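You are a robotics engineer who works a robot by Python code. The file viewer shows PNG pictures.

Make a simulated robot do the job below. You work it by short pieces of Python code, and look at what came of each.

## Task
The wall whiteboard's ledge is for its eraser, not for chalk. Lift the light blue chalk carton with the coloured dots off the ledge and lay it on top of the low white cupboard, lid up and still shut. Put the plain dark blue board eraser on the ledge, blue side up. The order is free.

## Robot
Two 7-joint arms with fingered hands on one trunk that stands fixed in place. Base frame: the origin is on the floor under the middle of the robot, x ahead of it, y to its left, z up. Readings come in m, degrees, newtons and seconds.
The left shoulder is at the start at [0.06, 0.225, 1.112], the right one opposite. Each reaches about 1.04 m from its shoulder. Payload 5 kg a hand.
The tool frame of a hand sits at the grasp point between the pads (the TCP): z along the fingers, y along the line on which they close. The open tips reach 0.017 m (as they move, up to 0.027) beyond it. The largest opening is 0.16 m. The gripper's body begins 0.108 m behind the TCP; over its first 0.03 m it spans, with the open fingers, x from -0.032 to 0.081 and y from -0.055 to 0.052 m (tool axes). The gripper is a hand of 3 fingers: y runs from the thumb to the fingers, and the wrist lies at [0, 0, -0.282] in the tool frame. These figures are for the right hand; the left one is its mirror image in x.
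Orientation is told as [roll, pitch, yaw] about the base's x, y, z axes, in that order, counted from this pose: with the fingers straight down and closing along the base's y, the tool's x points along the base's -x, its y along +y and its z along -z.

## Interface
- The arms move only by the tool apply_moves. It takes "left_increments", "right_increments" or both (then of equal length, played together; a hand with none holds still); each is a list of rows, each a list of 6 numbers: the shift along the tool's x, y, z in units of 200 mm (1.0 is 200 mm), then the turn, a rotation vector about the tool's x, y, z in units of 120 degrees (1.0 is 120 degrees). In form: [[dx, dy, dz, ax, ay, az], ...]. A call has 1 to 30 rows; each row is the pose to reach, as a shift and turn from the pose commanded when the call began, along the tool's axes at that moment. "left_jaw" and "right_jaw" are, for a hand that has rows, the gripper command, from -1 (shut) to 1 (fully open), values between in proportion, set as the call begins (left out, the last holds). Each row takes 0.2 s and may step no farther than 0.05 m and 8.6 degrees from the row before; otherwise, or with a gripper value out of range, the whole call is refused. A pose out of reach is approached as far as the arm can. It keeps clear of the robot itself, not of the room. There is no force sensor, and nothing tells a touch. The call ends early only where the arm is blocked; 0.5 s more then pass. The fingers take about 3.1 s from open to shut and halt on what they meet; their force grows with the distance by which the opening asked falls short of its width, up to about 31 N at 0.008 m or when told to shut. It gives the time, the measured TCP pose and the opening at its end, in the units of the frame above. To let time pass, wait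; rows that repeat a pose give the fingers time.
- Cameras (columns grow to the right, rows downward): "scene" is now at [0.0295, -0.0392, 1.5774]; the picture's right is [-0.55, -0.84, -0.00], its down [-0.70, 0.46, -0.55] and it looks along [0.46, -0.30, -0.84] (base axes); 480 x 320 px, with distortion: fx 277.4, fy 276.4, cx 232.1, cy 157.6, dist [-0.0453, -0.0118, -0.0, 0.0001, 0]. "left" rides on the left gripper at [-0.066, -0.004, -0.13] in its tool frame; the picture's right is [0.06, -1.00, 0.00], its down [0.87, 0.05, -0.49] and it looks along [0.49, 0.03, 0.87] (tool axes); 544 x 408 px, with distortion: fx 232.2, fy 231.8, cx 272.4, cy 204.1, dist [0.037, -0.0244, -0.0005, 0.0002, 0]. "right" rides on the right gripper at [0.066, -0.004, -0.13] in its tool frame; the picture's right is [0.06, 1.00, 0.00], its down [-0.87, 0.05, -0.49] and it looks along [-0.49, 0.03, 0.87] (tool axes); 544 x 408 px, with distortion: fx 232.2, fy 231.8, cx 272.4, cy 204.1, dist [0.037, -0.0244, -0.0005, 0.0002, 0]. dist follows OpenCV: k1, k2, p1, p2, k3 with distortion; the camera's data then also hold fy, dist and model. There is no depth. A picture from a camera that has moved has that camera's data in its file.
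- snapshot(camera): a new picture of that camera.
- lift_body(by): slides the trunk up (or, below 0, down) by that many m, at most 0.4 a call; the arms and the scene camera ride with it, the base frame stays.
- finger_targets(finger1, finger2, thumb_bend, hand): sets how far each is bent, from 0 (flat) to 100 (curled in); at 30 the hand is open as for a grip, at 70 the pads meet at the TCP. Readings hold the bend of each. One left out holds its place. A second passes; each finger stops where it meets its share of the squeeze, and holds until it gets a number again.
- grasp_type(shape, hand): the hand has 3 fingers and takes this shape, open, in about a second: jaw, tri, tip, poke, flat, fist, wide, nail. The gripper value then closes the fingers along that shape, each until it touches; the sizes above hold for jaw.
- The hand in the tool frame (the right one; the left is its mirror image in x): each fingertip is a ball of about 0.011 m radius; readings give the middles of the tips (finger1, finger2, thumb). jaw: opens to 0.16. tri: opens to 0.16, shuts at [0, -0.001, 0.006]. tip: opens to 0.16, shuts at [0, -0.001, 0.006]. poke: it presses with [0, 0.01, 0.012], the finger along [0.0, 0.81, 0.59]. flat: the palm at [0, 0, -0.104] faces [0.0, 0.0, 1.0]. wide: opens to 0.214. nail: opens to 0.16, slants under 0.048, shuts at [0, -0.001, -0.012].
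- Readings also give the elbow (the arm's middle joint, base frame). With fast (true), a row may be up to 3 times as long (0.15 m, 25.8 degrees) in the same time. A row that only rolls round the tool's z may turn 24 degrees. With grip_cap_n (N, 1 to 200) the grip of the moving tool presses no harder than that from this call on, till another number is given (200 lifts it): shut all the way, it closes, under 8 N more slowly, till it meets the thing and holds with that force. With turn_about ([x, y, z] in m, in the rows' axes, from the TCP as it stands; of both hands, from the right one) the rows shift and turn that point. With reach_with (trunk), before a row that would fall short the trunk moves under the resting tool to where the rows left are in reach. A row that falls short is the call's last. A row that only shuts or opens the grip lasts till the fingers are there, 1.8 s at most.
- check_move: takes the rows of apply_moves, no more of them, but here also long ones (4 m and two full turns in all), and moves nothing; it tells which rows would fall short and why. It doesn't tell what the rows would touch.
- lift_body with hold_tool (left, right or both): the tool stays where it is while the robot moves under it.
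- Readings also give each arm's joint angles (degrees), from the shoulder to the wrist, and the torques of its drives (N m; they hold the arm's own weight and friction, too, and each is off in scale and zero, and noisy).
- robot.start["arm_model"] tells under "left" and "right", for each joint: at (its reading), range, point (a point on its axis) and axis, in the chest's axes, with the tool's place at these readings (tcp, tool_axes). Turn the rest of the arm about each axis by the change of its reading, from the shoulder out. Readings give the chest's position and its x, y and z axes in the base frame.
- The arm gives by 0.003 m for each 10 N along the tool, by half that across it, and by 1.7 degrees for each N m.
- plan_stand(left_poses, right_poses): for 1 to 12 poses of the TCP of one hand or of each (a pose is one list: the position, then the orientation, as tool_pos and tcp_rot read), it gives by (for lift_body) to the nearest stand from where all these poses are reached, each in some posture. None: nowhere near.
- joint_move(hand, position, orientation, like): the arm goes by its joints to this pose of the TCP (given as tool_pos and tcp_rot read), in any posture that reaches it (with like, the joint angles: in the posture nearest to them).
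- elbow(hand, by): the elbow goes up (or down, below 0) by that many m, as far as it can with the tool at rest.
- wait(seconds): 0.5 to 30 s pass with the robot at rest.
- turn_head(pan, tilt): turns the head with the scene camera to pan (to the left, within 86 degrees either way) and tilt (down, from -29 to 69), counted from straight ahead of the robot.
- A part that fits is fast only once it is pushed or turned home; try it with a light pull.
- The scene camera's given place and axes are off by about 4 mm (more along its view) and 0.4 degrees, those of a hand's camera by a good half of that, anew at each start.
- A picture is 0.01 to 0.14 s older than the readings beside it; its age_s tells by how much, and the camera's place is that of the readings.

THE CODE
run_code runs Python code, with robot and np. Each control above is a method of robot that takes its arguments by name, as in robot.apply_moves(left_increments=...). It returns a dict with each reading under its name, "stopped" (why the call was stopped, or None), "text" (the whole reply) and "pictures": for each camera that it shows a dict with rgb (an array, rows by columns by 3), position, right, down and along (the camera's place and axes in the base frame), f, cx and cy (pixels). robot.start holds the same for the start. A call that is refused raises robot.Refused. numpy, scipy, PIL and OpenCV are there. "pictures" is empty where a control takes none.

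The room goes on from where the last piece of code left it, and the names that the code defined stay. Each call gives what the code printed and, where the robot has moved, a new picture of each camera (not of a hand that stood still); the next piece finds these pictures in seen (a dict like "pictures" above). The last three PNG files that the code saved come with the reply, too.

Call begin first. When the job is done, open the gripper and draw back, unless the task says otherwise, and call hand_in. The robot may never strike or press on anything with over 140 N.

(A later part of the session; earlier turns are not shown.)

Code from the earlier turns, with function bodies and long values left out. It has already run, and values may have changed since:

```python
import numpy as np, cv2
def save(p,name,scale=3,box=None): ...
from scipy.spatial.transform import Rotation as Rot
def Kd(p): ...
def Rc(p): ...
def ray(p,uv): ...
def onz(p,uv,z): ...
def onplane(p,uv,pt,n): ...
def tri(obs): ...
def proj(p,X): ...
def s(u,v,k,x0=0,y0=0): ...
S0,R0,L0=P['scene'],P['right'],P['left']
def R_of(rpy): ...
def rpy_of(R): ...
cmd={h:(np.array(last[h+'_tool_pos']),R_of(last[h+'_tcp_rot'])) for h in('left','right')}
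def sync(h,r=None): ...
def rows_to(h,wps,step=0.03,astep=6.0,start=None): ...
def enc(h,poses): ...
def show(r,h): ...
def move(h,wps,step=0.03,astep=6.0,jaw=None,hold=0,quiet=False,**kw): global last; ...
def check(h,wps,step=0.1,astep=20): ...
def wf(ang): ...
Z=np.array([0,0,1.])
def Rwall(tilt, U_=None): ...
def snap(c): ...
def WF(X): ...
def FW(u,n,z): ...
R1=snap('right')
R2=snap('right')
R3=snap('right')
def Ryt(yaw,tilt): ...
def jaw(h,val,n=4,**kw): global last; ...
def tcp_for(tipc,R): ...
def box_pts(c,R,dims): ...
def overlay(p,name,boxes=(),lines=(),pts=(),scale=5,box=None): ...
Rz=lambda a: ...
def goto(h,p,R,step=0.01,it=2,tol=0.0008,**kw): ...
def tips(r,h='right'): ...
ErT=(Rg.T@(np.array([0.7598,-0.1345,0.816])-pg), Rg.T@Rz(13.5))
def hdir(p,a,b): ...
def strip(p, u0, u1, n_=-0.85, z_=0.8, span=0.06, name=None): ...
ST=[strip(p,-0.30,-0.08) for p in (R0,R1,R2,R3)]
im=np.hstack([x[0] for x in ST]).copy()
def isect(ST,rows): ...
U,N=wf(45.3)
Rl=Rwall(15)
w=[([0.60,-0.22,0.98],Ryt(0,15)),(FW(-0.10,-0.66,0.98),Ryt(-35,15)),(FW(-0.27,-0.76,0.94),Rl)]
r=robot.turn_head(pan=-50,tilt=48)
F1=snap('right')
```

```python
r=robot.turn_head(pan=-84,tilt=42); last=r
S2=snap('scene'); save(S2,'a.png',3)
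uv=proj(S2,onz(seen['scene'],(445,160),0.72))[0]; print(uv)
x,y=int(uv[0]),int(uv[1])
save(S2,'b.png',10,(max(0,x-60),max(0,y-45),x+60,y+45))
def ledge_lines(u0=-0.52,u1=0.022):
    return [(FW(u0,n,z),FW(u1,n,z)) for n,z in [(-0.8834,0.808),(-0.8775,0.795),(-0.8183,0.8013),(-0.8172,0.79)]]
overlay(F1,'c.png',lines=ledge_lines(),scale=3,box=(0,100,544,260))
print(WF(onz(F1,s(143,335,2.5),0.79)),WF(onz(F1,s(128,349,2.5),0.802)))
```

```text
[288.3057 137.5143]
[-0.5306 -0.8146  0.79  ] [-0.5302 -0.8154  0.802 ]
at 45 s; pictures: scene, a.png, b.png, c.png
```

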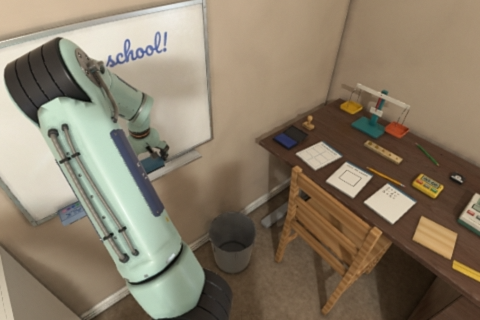

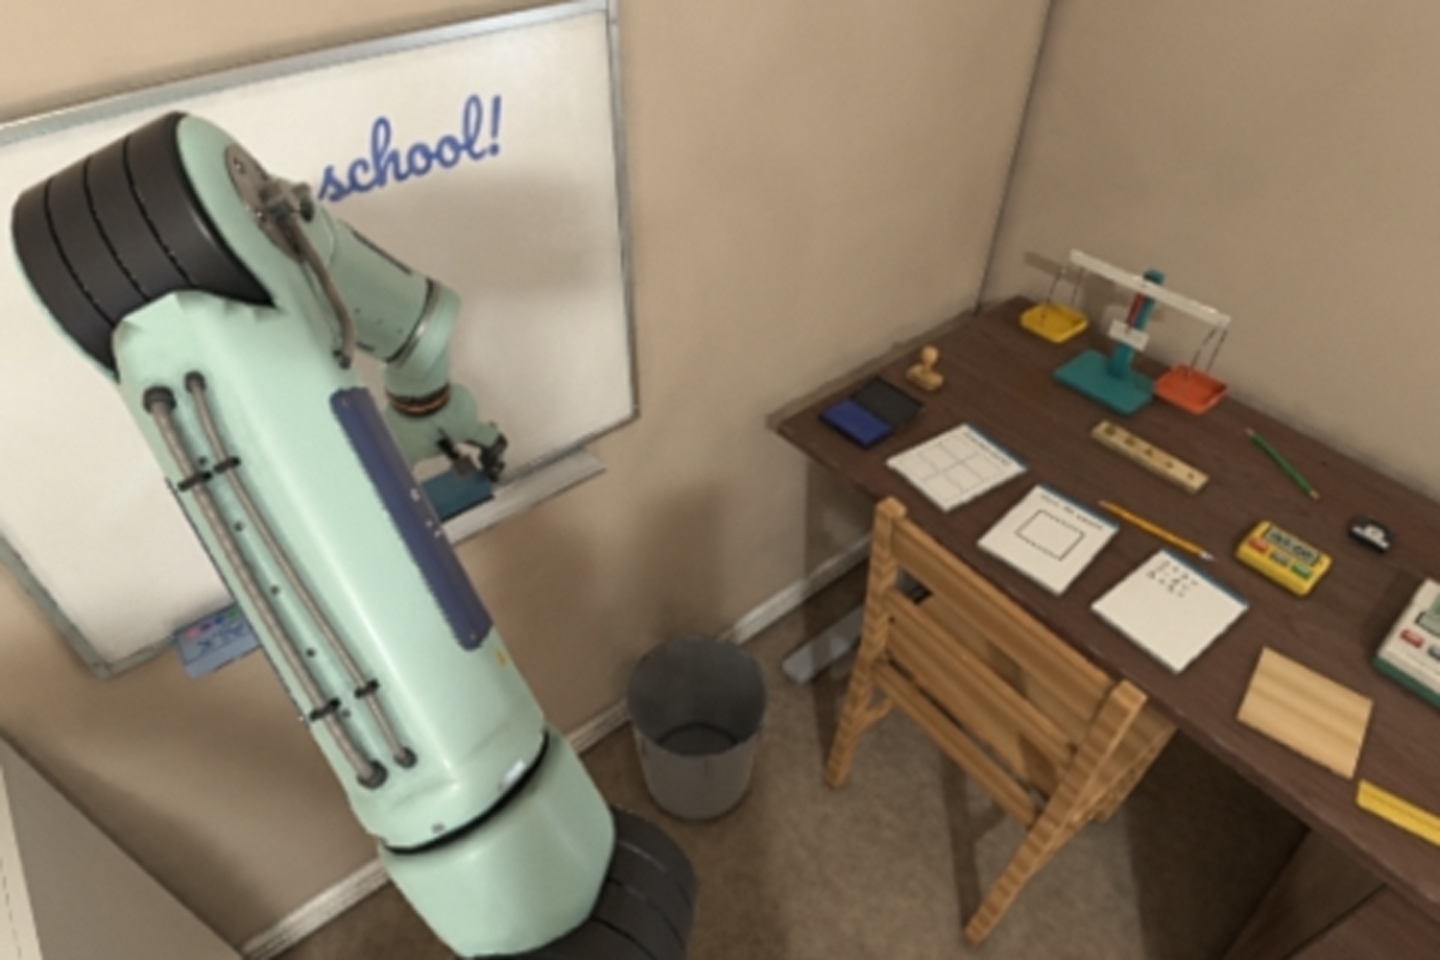

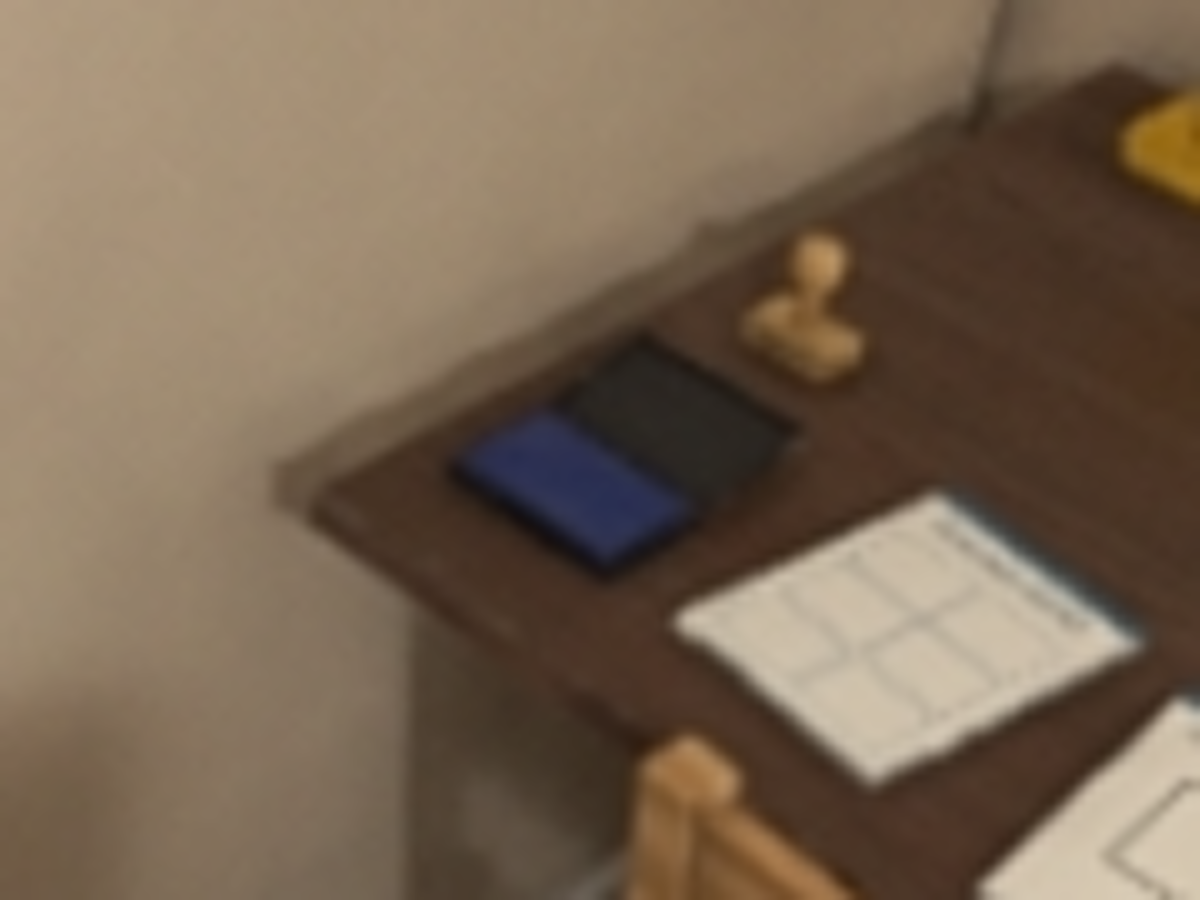

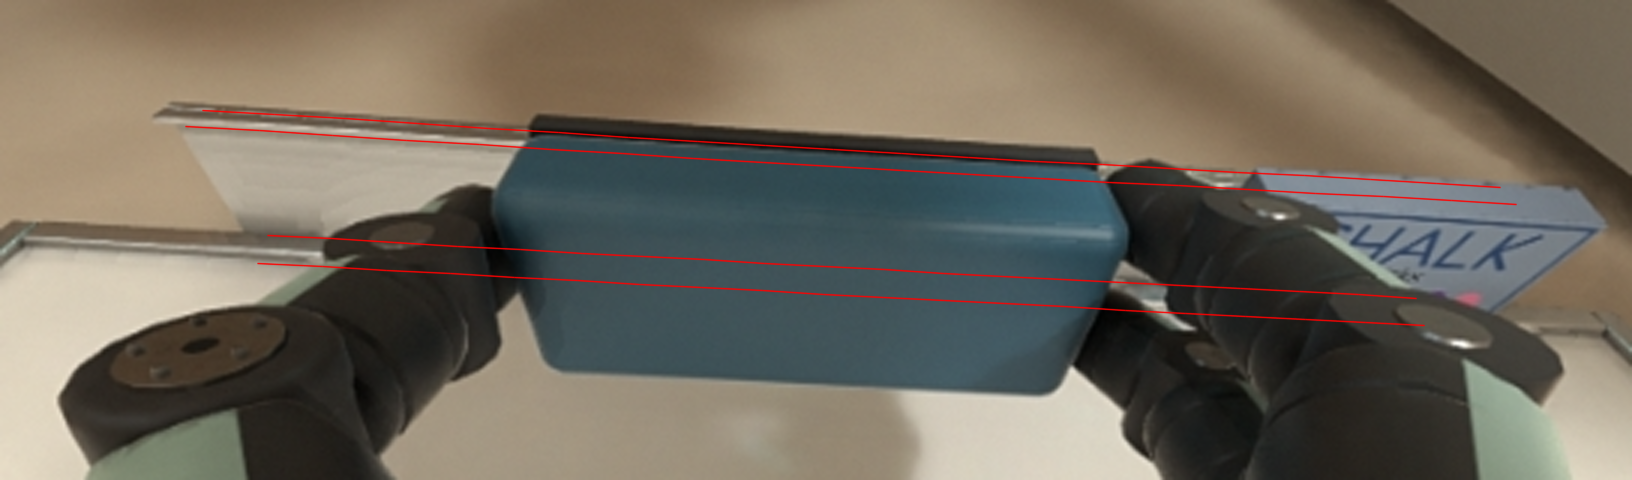

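```python
r=robot.turn_head(pan=-50,tilt=48); last=r
Rl=Rwall(15,wf(45.15)[0])
def er_pose(r):
    R=R_of(r['right_tcp_rot']);p=np.array(r['right_tool_pos']); return p+R@ErT[0],R@ErT[1]
def tcp_er(X): return X-Rl@ErT[0]
r=move('right',[(tcp_er(FW(-0.27,-0.825,0.875)),Rl)],step=0.015,hold=2)
c,Rb=er_pose(r); print(WF(c),Rot.from_matrix(Rb).as_euler('xyz',degrees=True))
F2=snap('right')
overlay(F2,'a.png',lines=ledge_lines(),scale=3,box=(0,60,544,260))
r=goto('right',tcp_er(FW(-0.27,-0.8475,0.838)),Rl,step=0.008)
c,Rb=er_pose(r); print(WF(c),Rot.from_matrix(Rb).as_euler('xyz',degrees=True))
F3=snap('right')
overlay(F3,'b.png',[box_pts(c,Rb,(0.05,0.118,0.03))],lines=ledge_lines(),scale=3,box=(0,60,544,260))
save(F3,'c.png',3,(0,60,544,260))
```

```text
right pos [ 0.3968 -0.7679  0.8802] rot [-0.2, -14.8, -44.9] gap 0.116 stopped None
   joints [17.5, 37.5, -60.0, 94.7, -120.6, -44.1, 50.4] elbow [0.2955, -0.4343, 1.3638] chest [-0.0003, -0.0002, 1.1122]
[-0.2679 -0.8231  0.8725] [ -0.0965   0.1001 -44.8257]
right pos [ 0.4137 -0.7874  0.8463] rot [-0.2, -14.9, -44.9] gap 0.116 stopped None
   joints [22.3, 42.6, -56.6, 89.2, -117.7, -44.4, 50.3] elbow [0.3132, -0.4524, 1.3278] chest [-0.0002, -0.0004, 1.1122]
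[-0.2699 -0.8489  0.8386] [ -0.0966   0.0001 -44.8257]
at 51 s; pictures: scene, right, a.png, b.png, c.png
```

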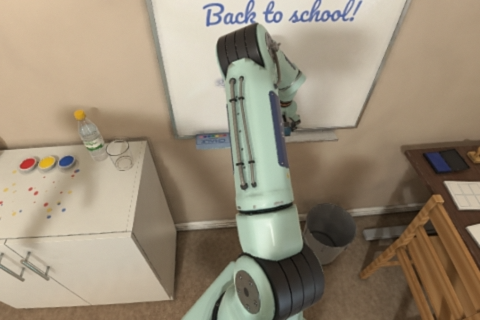

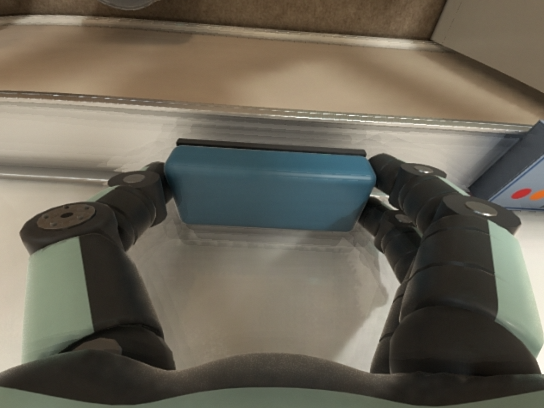

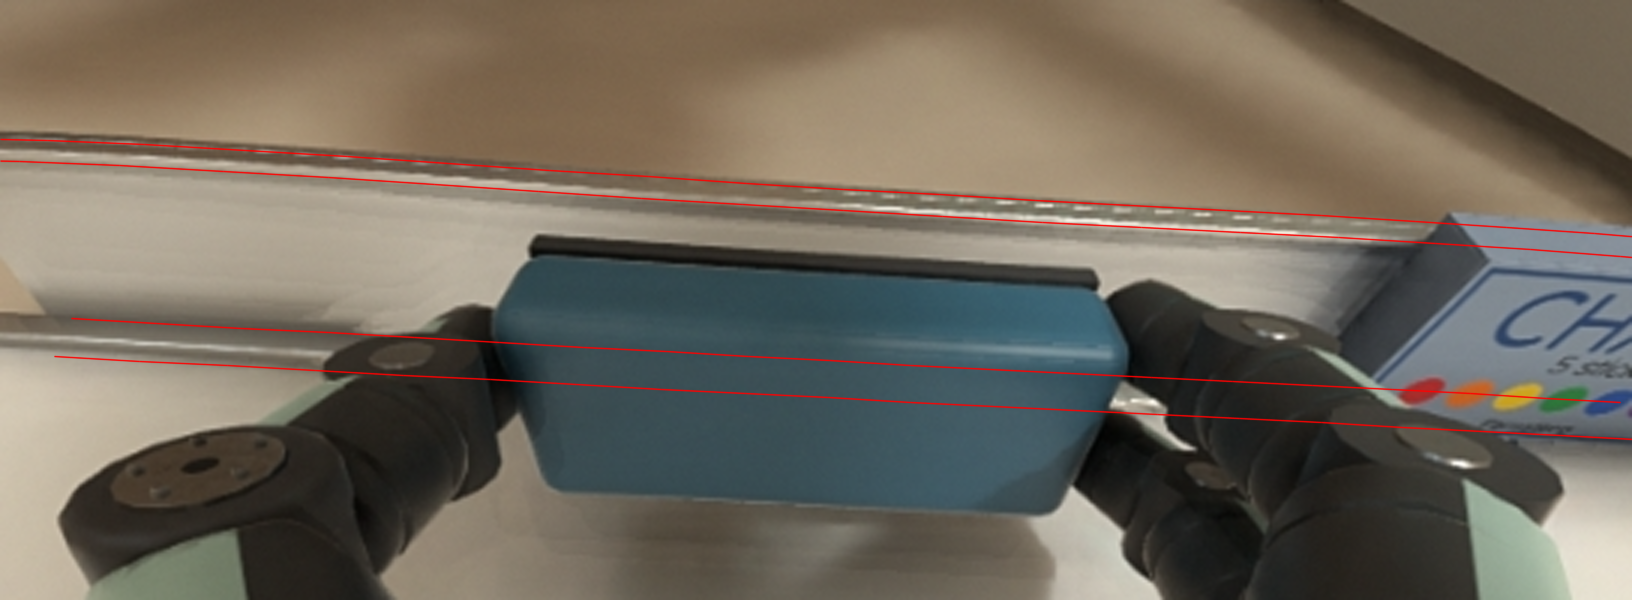

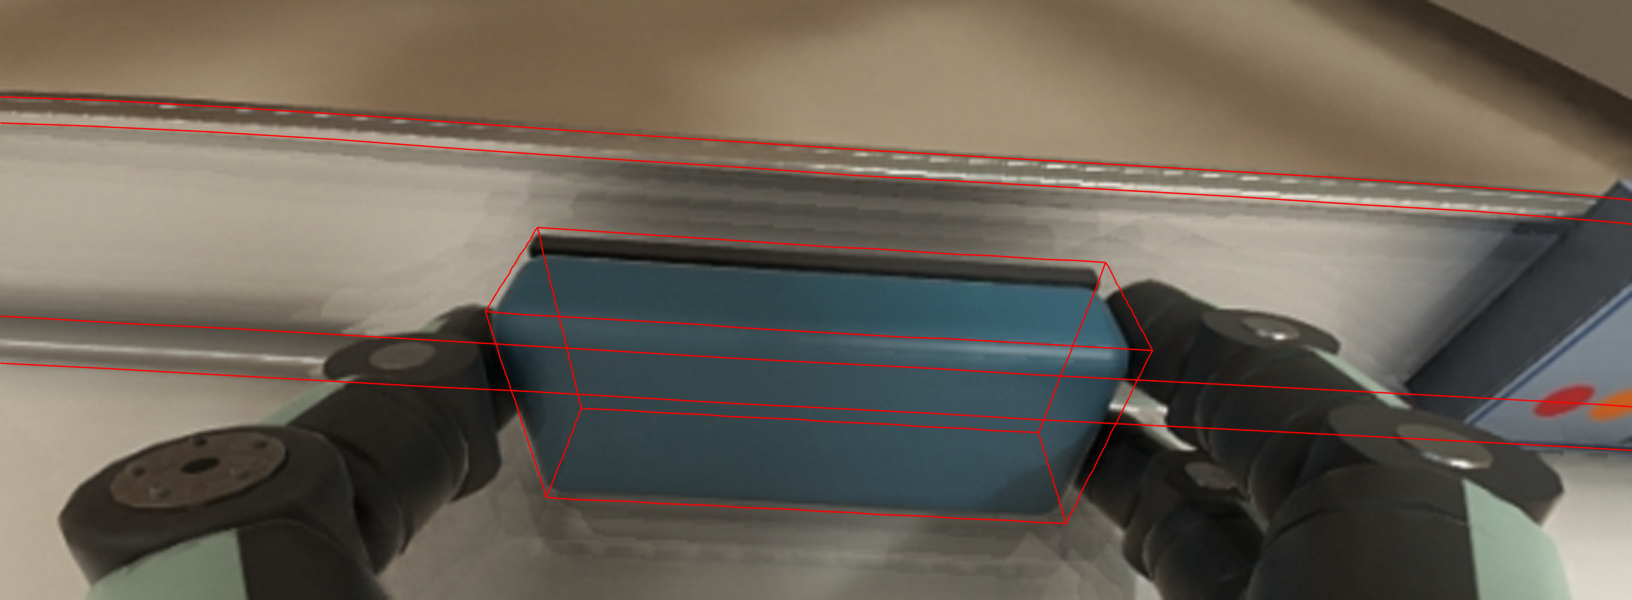

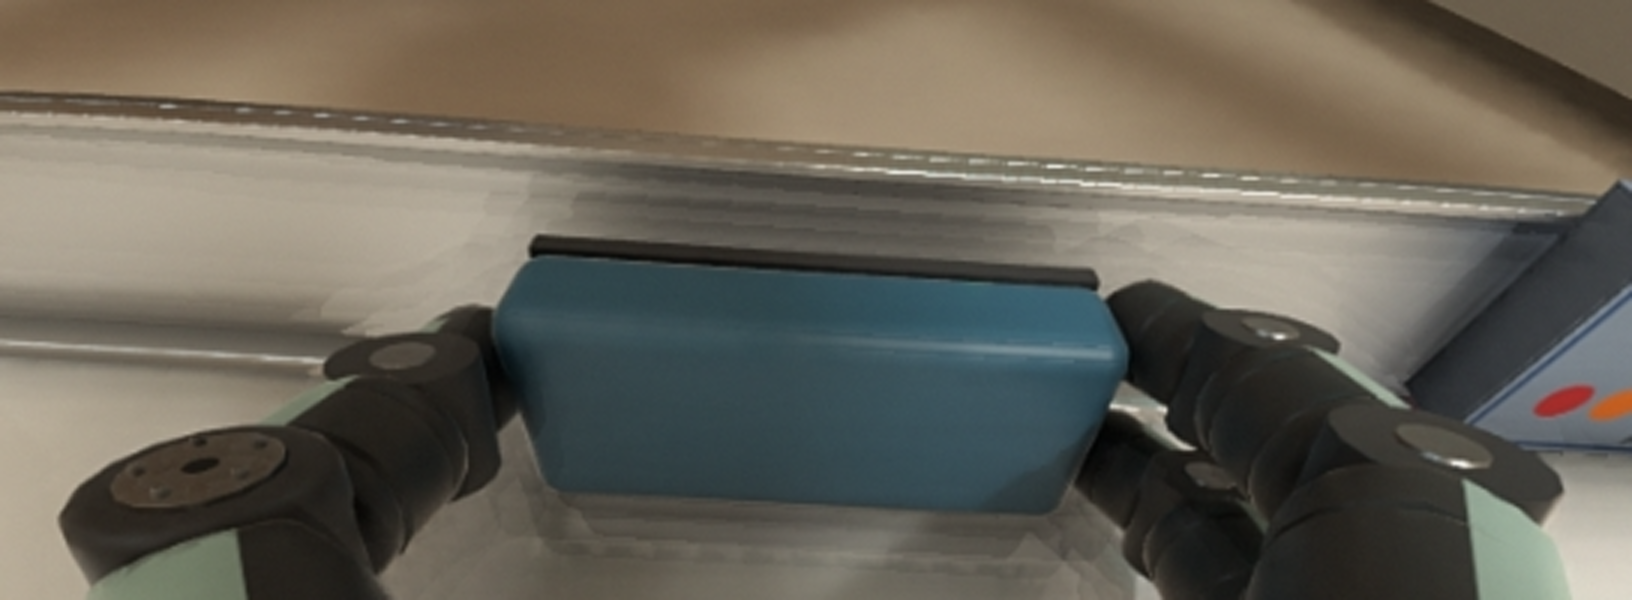

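```python
def shift(h,d,step=0.003,hold=2,quiet=True): return move(h,[(cmd[h][0]+np.array(d),cmd[h][1])],step=step,hold=hold,quiet=quiet)
r=shift('right',FW(0,0.001,-0.018),step=0.005); c,Rb=er_pose(r); print(WF(c),r['right_joint torques'])
d=FW(-0.27,-0.848,0.8125)-c
r=shift('right',d); c,Rb=er_pose(r); print(WF(c),r['right_joint torques'],r['right_tcp_rot'],r['right_fingertips'])
F4=snap('right')
overlay(F4,'b.png',[box_pts(c,Rb,(0.05,0.118,0.03))],lines=ledge_lines(),scale=4,box=(90,100,460,250))
save(F4,'c.png',4,(90,100,460,250))
```

```text
[-0.271  -0.8455  0.8216] [-9.7, -25.33, -5.16, -6.86, 0.18, 0.14, 0.01]
[-0.2671 -0.8497  0.8117] [-9.42, -25.59, -5.34, -5.27, 0.29, 0.19, -0.01] [-0.2, -14.9, -44.9] [[0.0149, 0.0682, 0.0071], [-0.015, 0.0681, 0.0066], [0.001, -0.0718, 0.0047]]
at 53 s; pictures: scene, right, b.png, c.png
```

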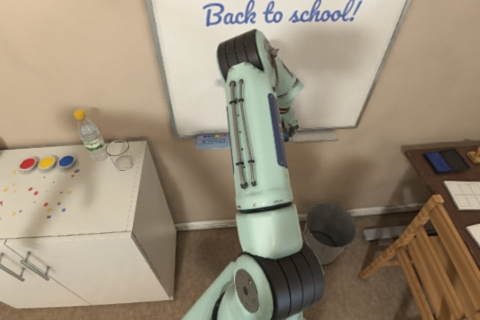

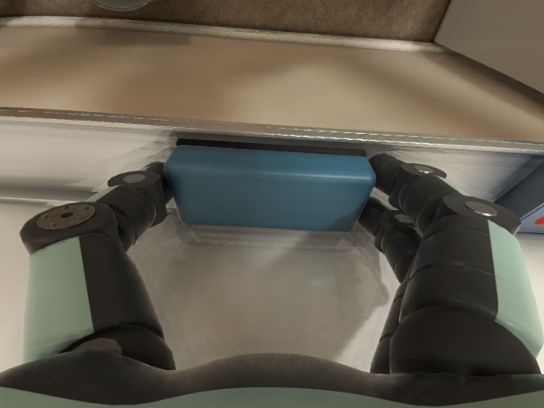

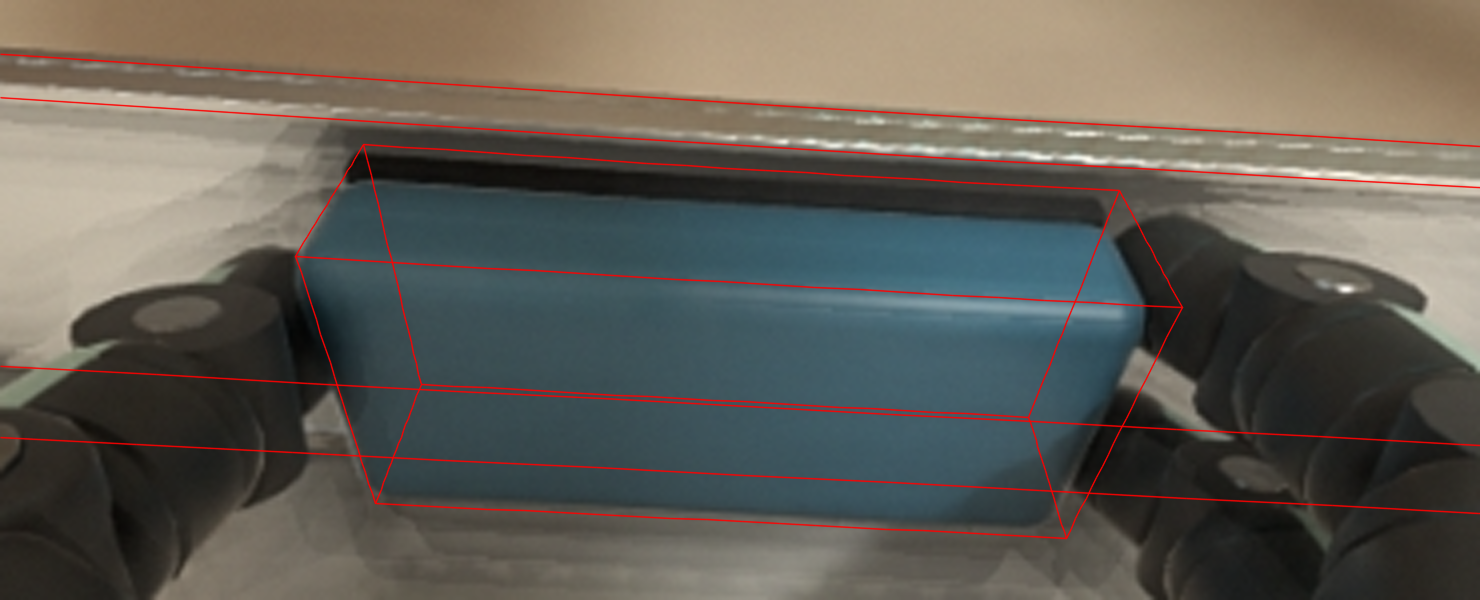

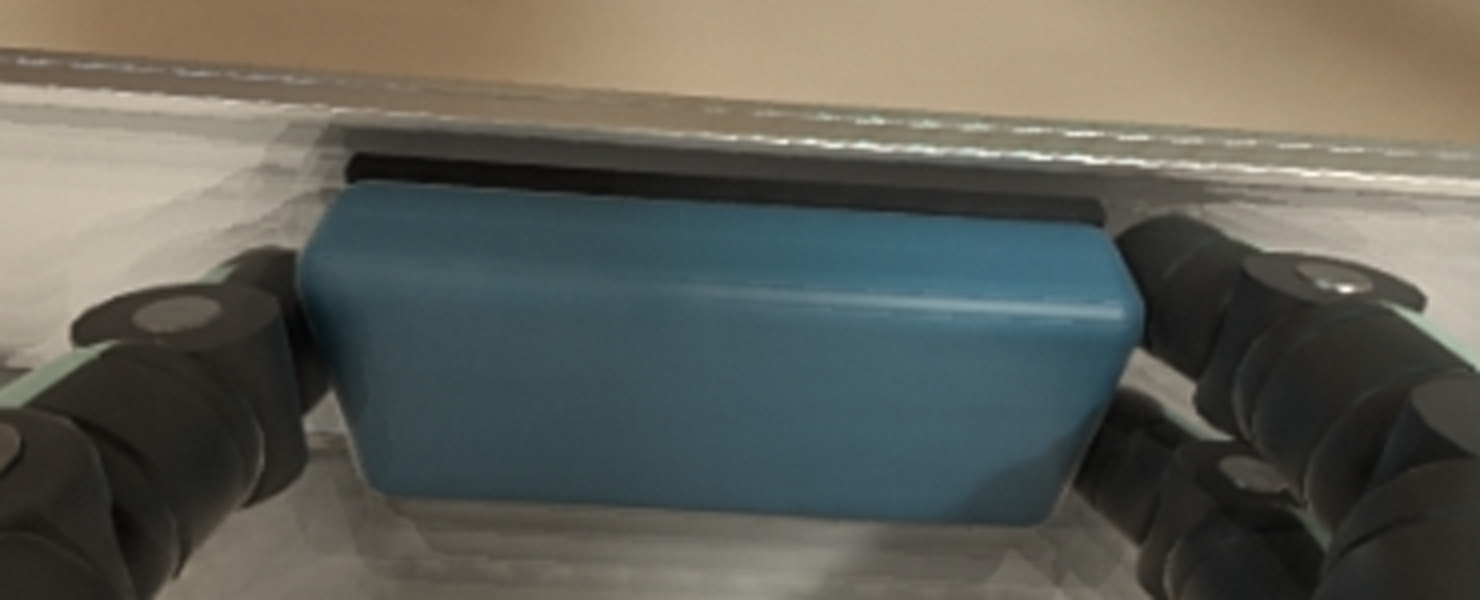

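```python
for i in range(2):
    r=shift('right',FW(0,0.0004,-0.0015)); c,Rb=er_pose(r); print(WF(c),WF(cmd['right'][0]-np.array(r['right_tool_pos'])),r['right_joint torques'],r['right_tcp_rot'],r['right_fingertips'])
F5=snap('right')
save(F5,'c.png',4,(90,100,460,250))
```

```text
[-0.2682 -0.8498  0.8106] [-0.0004 -0.0008 -0.0001] [-10.66, -26.23, -5.67, -5.81, 0.24, 0.25, -0.09] [-0.2, -14.9, -44.9] [[0.0149, 0.0682, 0.0071], [-0.015, 0.0681, 0.0066], [0.001, -0.0718, 0.0047]]
[-0.268  -0.85    0.8083] [-0.0006 -0.0002  0.0007] [-8.63, -25.52, -5.31, -5.91, 0.34, 0.18, -0.01] [-0.2, -14.9, -44.9] [[0.0148, 0.0675, 0.0061], [-0.0154, 0.0677, 0.0056], [0.001, -0.0718, 0.0047]]
at 55 s; pictures: scene, right, c.png
```

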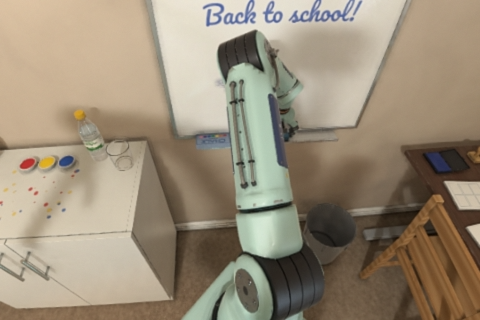

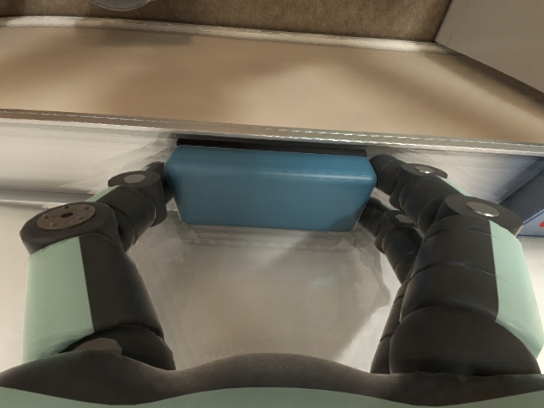

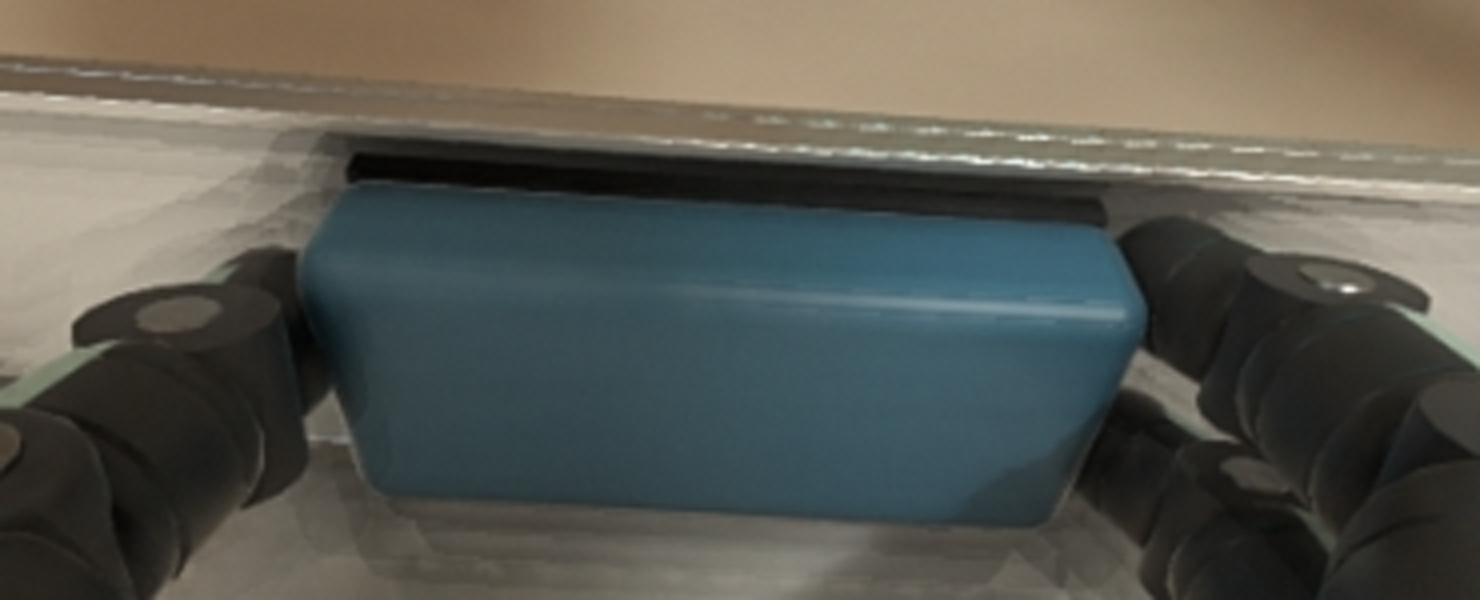

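```python
r=jaw('right',0.145/0.08-1,n=5)
F6=snap('right'); save(F6,'a.png',4,(90,100,460,250))
r=move('right',[(cmd['right'][0]+FW(0,0.006,0.04),Rl)],step=0.008)
r=move('right',[(cmd['right'][0]+FW(0,0.035,0.04),Rl)],step=0.015,hold=1)
F7=snap('right'); save(F7,'b.png',3,(0,60,544,260))
```

```text
jaw 0.8124999999999998 gap 0.1445 bend [34.0, 34.0, 34.0] tips [[0.0153, 0.0831, 0.0062], [-0.0152, 0.0831, 0.0053], [0.0002, -0.0837, 0.0047]] None
right pos [ 0.4093 -0.7808  0.8543] rot [-0.2, -14.9, -44.9] gap 0.1445 stopped None
   joints [20.9, 41.6, -57.7, 90.6, -117.7, -44.4, 50.0] elbow [0.3096, -0.4476, 1.3344] chest [-0.0003, -0.0002, 1.1122]
right pos [ 0.3839 -0.7578  0.8959] rot [-0.2, -14.9, -44.9] gap 0.1445 stopped None
   joints [14.4, 35.1, -62.9, 97.9, -121.1, -43.8, 49.3] elbow [0.2904, -0.421, 1.3792] chest [-0.0, -0.0005, 1.1122]
at 60 s; pictures: scene, right, a.png, b.png
```

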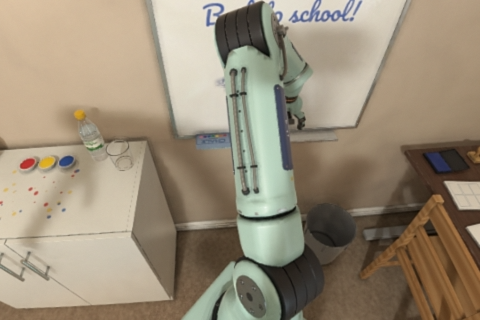

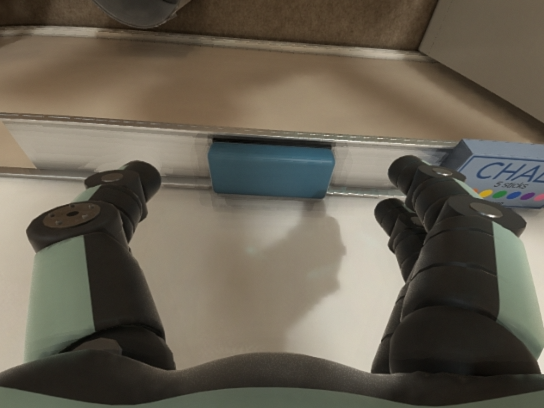

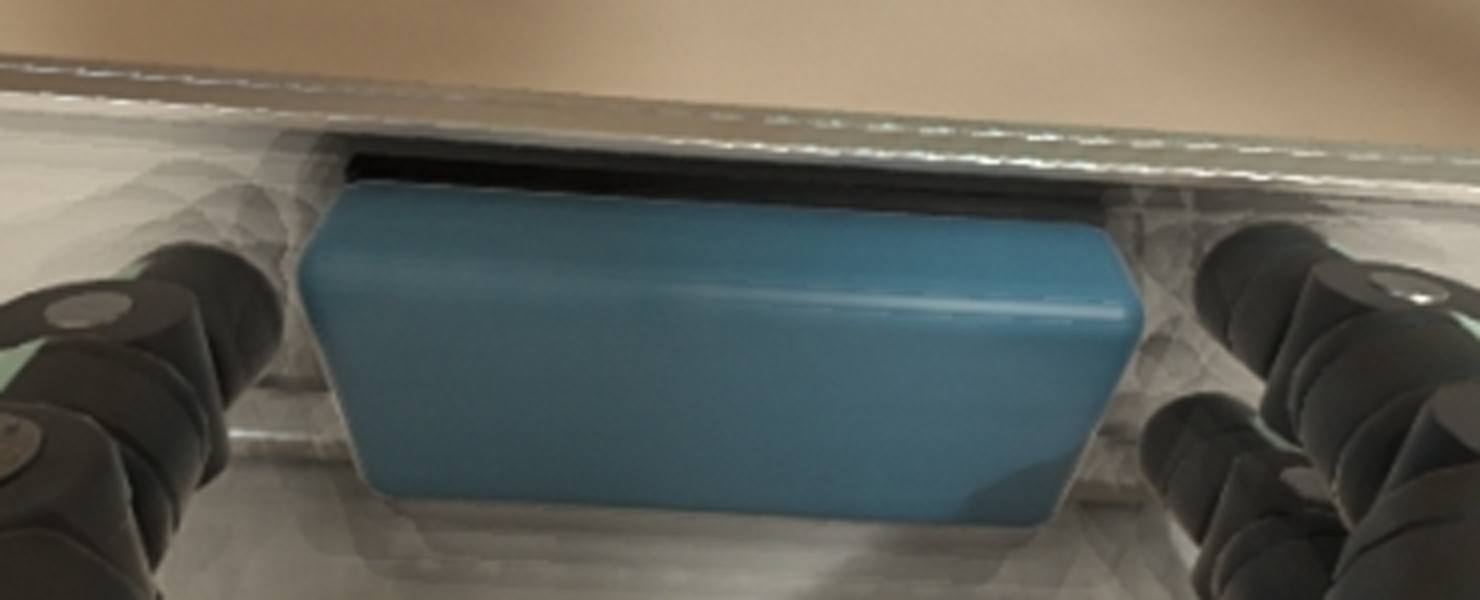

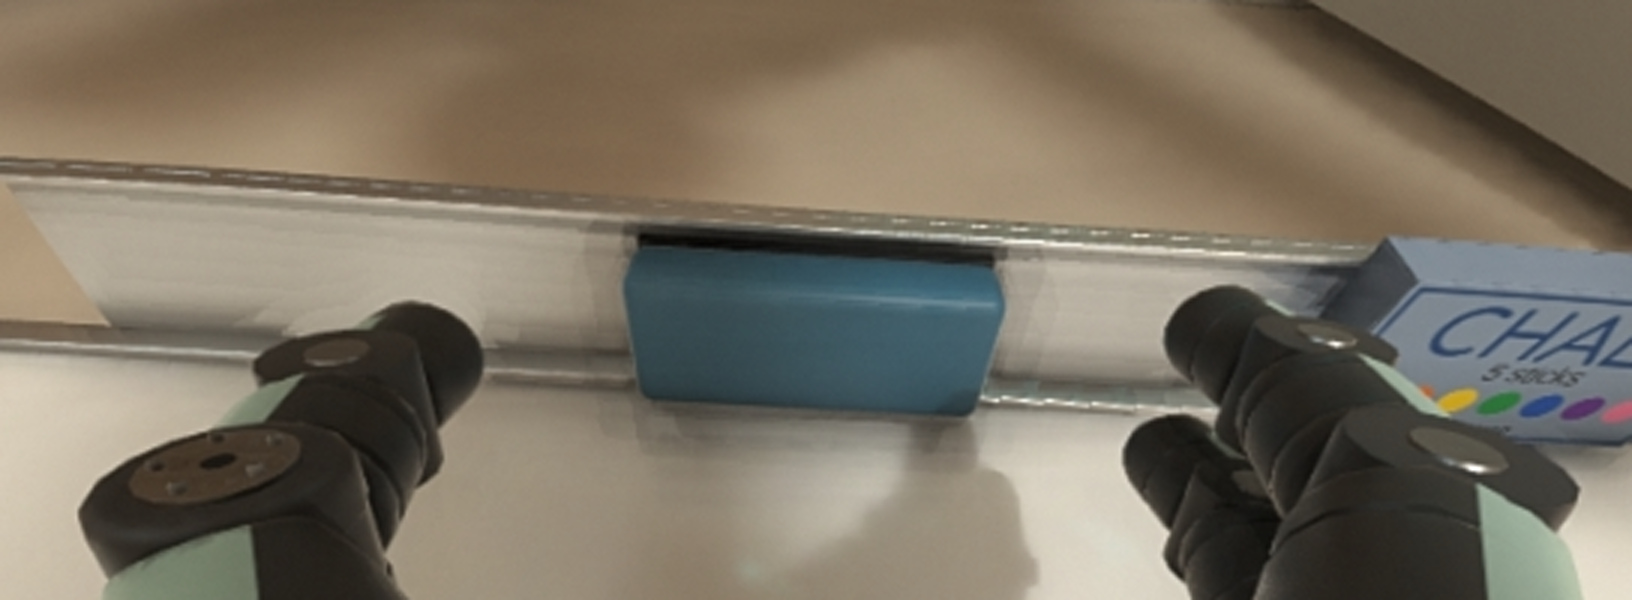

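```python
Uw=wf(45.3)[0]
Rk=Rwall(8,Uw)
w=[(FW(-0.027,-0.80,0.91),Rwall(12,Uw))]
check('right',w)
r=move('right',w,step=0.025,jaw=1,hold=2)
K1=snap('right'); save(K1,'a.png',7,(180,110,370,230))
w=[(FW(-0.027,-0.832,0.865),Rk)]
r=move('right',w,step=0.01,astep=2,hold=2)
print(WF(r['right_tool_pos']))
K2=snap('right'); save(K2,'b.png',6,(150,100,390,250))
```

```text
every row is in reach
right fingertips at the last pose, as now bent (base frame): [[0.598, -0.513, 0.9], [0.619, -0.533, 0.907], [0.491, -0.642, 0.905]]
right pos [ 0.5484 -0.5813  0.9099] rot [0.0, -12.2, -44.7] gap 0.1589 stopped None
   joints [-14.0, 45.2, -70.2, 98.9, -125.7, -46.5, 79.0] elbow [0.3548, -0.2844, 1.382] chest [-0.0003, -0.0006, 1.1118]
right pos [ 0.5703 -0.6032  0.8643] rot [-0.2, -7.8, -44.7] gap 0.1589 stopped None
   joints [-4.3, 51.7, -65.0, 88.0, -123.1, -53.8, 83.1] elbow [0.3877, -0.314, 1.3295] chest [-0.0004, -0.0001, 1.1118]
[-0.0276 -0.8297  0.8643]
at 64 s; pictures: scene, right, a.png, b.png
```

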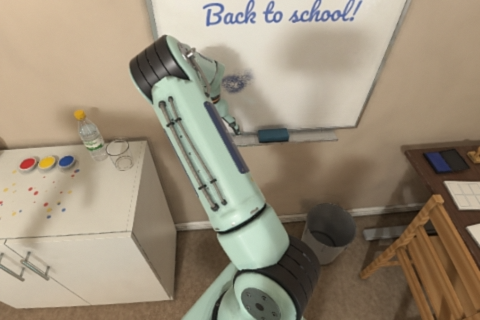

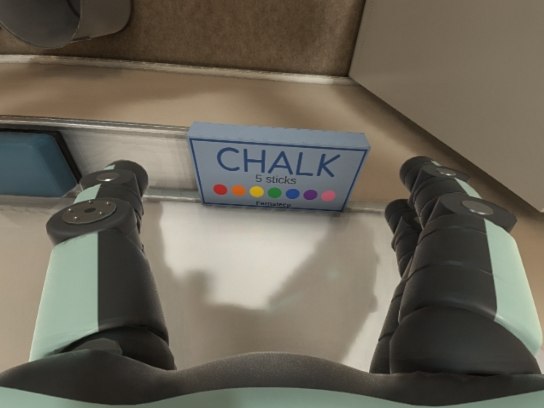

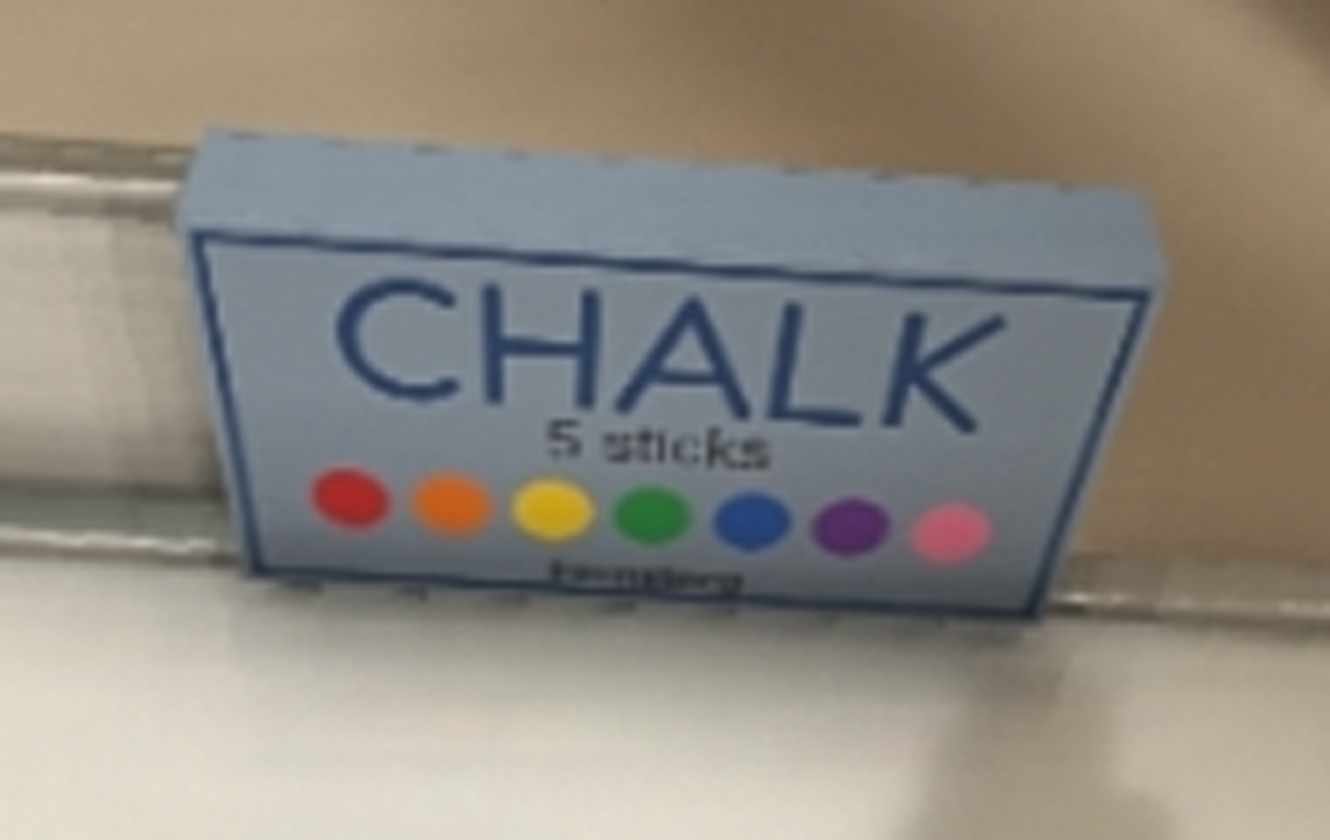

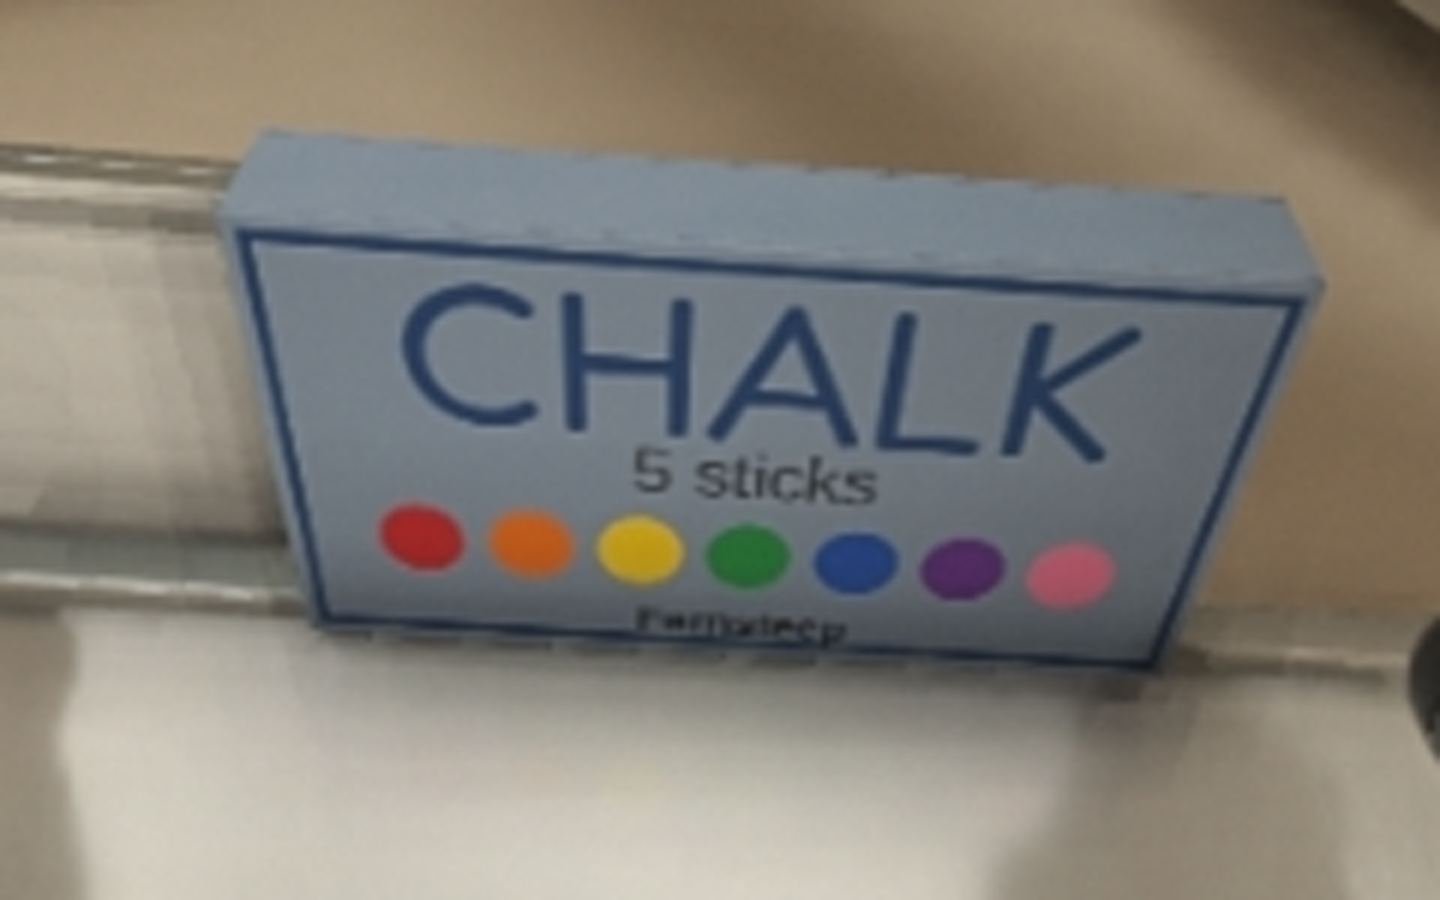

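```python
k1=lambda u,v:(K1,s(u,v,7,180,110)); k2=lambda u,v:(K2,s(u,v,6,150,100))
obs={
'a':[(R0,s(181,425,8,170,110)),(R1,s(196,582,10,210,140)),(R2,s(205,403,7,195,160)),(R3,s(268,497,8,200,170)),k1(252,571),k2(321,622)],
'b':[(R0,s(412,190,8,170,110)),(R1,s(156,252,10,210,140)),(R2,s(124,291,7,195,160)),(R3,s(447,372,8,200,170)),k1(196,237),k2(243,236)],
'c':[(R0,s(921,708,8,170,110)),(R1,s(1093,295,10,210,140)),(R2,s(940,330,7,195,160)),(R3,s(1125,604,8,200,170)),k1(1143,296),k2(1300,301)],
'd':[(R0,s(679,872,8,170,110)),(R1,s(1020,618,10,210,140)),(R2,s(850,430,7,195,160)),(R3,s(868,678,8,200,170)),k1(1031,615),k2(1154,666)],
'red':[(R0,s(311,431,8,170,110)),(R1,s(298,506,10,210,140)),(R2,s(271,381,7,195,160)),(R3,s(397,496,8,200,170)),k1(350,498),k2(421,537)],
'pink':[(R0,s(680,775,8,170,110)),(R1,s(924,533,10,210,140)),(R2,s(779,404,7,195,160)),(R3,s(862,639,8,200,170)),k1(951,533),k2(1070,574)],
'b_top':[(R2,s(110,283,7,195,160)),(R3,s(441,356,8,200,170)),k1(175,215),k2(217,208)],
'c_top':[(R2,s(953,325,7,195,160)),(R3,s(1147,602,8,200,170)),k1(1167,275),k2(1325,281)],
'b_bot':[(R0,s(450,133,8,170,110)),(R1,s(160,143,10,210,140)),(R2,s(122,168,7,195,160)),(R3,s(452,228,8,200,170)),k1(208,128),k2(263,129)],
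'c_bot':[(R1,s(1098,183,10,210,140)),(R2,s(947,207,7,195,160)),(R3,s(1143,485,8,200,170)),k1(1140,192),k2(1281,199)],
}
CP={}
for kk,o in obs.items():
    X,e=tri(o); CP[kk]=X; print(kk,WF(X),e)
ey=(CP['c']+CP['d']-CP['a']-CP['b']); ey/=np.linalg.norm(ey)
ex=(CP['a']+CP['d']-CP['b']-CP['c']); ex-=ey*(ex@ey); ex/=np.linalg.norm(ex); ez=np.cross(ex,ey)
Rcar=np.array([ex,ey,ez]).T; top=(CP['a']+CP['b']+CP['c']+CP['d'])/4
print(Rot.from_matrix(Rcar).as_euler('xyz',degrees=True),WF(top))
for kk in CP: print(kk,Rcar.T@(CP[kk]-top))
```

```text
a [-0.0902 -0.8781  0.8144] [0.001  0.0015 0.0021 0.0006 0.0013 0.0012]
b [-0.0902 -0.8145  0.8223] [0.0015 0.0007 0.0007 0.0006 0.0016 0.0006]
c [ 0.0381 -0.8143  0.8226] [0.0014 0.0012 0.0014 0.0005 0.0011 0.0007]
d [ 0.0379 -0.8789  0.8136] [0.0012 0.0004 0.0011 0.001  0.0016 0.0009]
red [-0.0739 -0.8611  0.8161] [0.0014 0.0008 0.0013 0.0005 0.0019 0.0005]
pink [ 0.0207 -0.8608  0.8164] [0.0015 0.0007 0.0011 0.0005 0.0017 0.0005]
b_top [-0.0918 -0.8114  0.8223] [0.0009 0.0008 0.0013 0.0007]
c_top [ 0.0407 -0.8113  0.8229] [0.0008 0.0007 0.0013 0.0008]
b_bot [-0.0925 -0.8087  0.8023] [0.0009 0.0007 0.0013 0.0014 0.0022 0.0003]
c_bot [ 0.0404 -0.8085  0.8029] [0.0007 0.0012 0.0012 0.0011 0.0008]
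[ -0.0965   7.5477 -44.8575] [-0.0261 -0.8464  0.8182]
a [ 0.032  -0.064   0.0003]
b [-0.032  -0.0642 -0.0003]
c [-0.0326  0.0641  0.0003]
d [ 0.0326  0.0641 -0.0003]
red [ 0.0149 -0.0478 -0.0002]
pink [0.0144 0.0469 0.0002]
b_top [-0.0351 -0.0658 -0.0006]
c_top [-0.0357  0.0666  0.0001]
b_bot [-0.0351 -0.0665 -0.0208]
c_bot [-0.0357  0.0664 -0.0201]
at 64 s; pictures: none, as the robot has not moved
```

```python
Rk=Rwall(8,wf(45.15)[0])
Cc=top+Rcar@np.array([0,0,-0.01025]); CD=(0.071,0.133,0.0205)
tipc=top+Rcar@np.array([-0.004,0.001,-0.0070])
pk=tipc-Rk[:,2]*0.006; print(WF(pk))
r=move('right',[(pk+Z*0.03,Rk)],step=0.006,hold=2); print(WF(r['right_tool_pos']))
r=move('right',[(pk+Z*0.004,Rk)],step=0.005,hold=2); print(WF(r['right_tool_pos']))
e=pk-np.array(r['right_tool_pos'])
r=shift('right',e*np.array([0.6,0.6,1])); print(WF(r['right_tool_pos']),r['right_joint torques'])
print([Rcar.T@(t-Cc) for t in tips(r)])
K3=snap('right')
overlay(K3,'a.png',[box_pts(Cc,Rcar,CD)],pts=tips(r),scale=4,box=(90,90,460,260))
```

```text
[-0.0251 -0.8407  0.8177]
right pos [ 0.5799 -0.6088  0.8481] rot [-0.3, -7.8, -44.7] gap 0.1589 stopped None
   joints [-1.7, 53.3, -62.4, 85.4, -123.7, -53.1, 84.0] elbow [0.3946, -0.3284, 1.3156] chest [-0.0002, -0.0003, 1.1125]
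[-0.0248 -0.8404  0.8481]
right pos [ 0.5792 -0.6091  0.8206] rot [-0.3, -7.8, -44.7] gap 0.1589 stopped None
   joints [0.0, 55.2, -60.9, 85.7, -122.3, -50.5, 81.6] elbow [0.3986, -0.3293, 1.3005] chest [-0.0002, -0.0003, 1.1125]
[-0.0255 -0.8401  0.8206]
[-0.0262 -0.8408  0.8187] [-13.17, -25.07, -6.19, -5.34, 0.07, 0.21, -0.03]
[array([-0.0184,  0.0907, -0.0003]), array([0.0096, 0.0899, 0.0077]), array([-0.0042, -0.0925,  0.0047])]
at 68 s; pictures: scene, right, a.png
```

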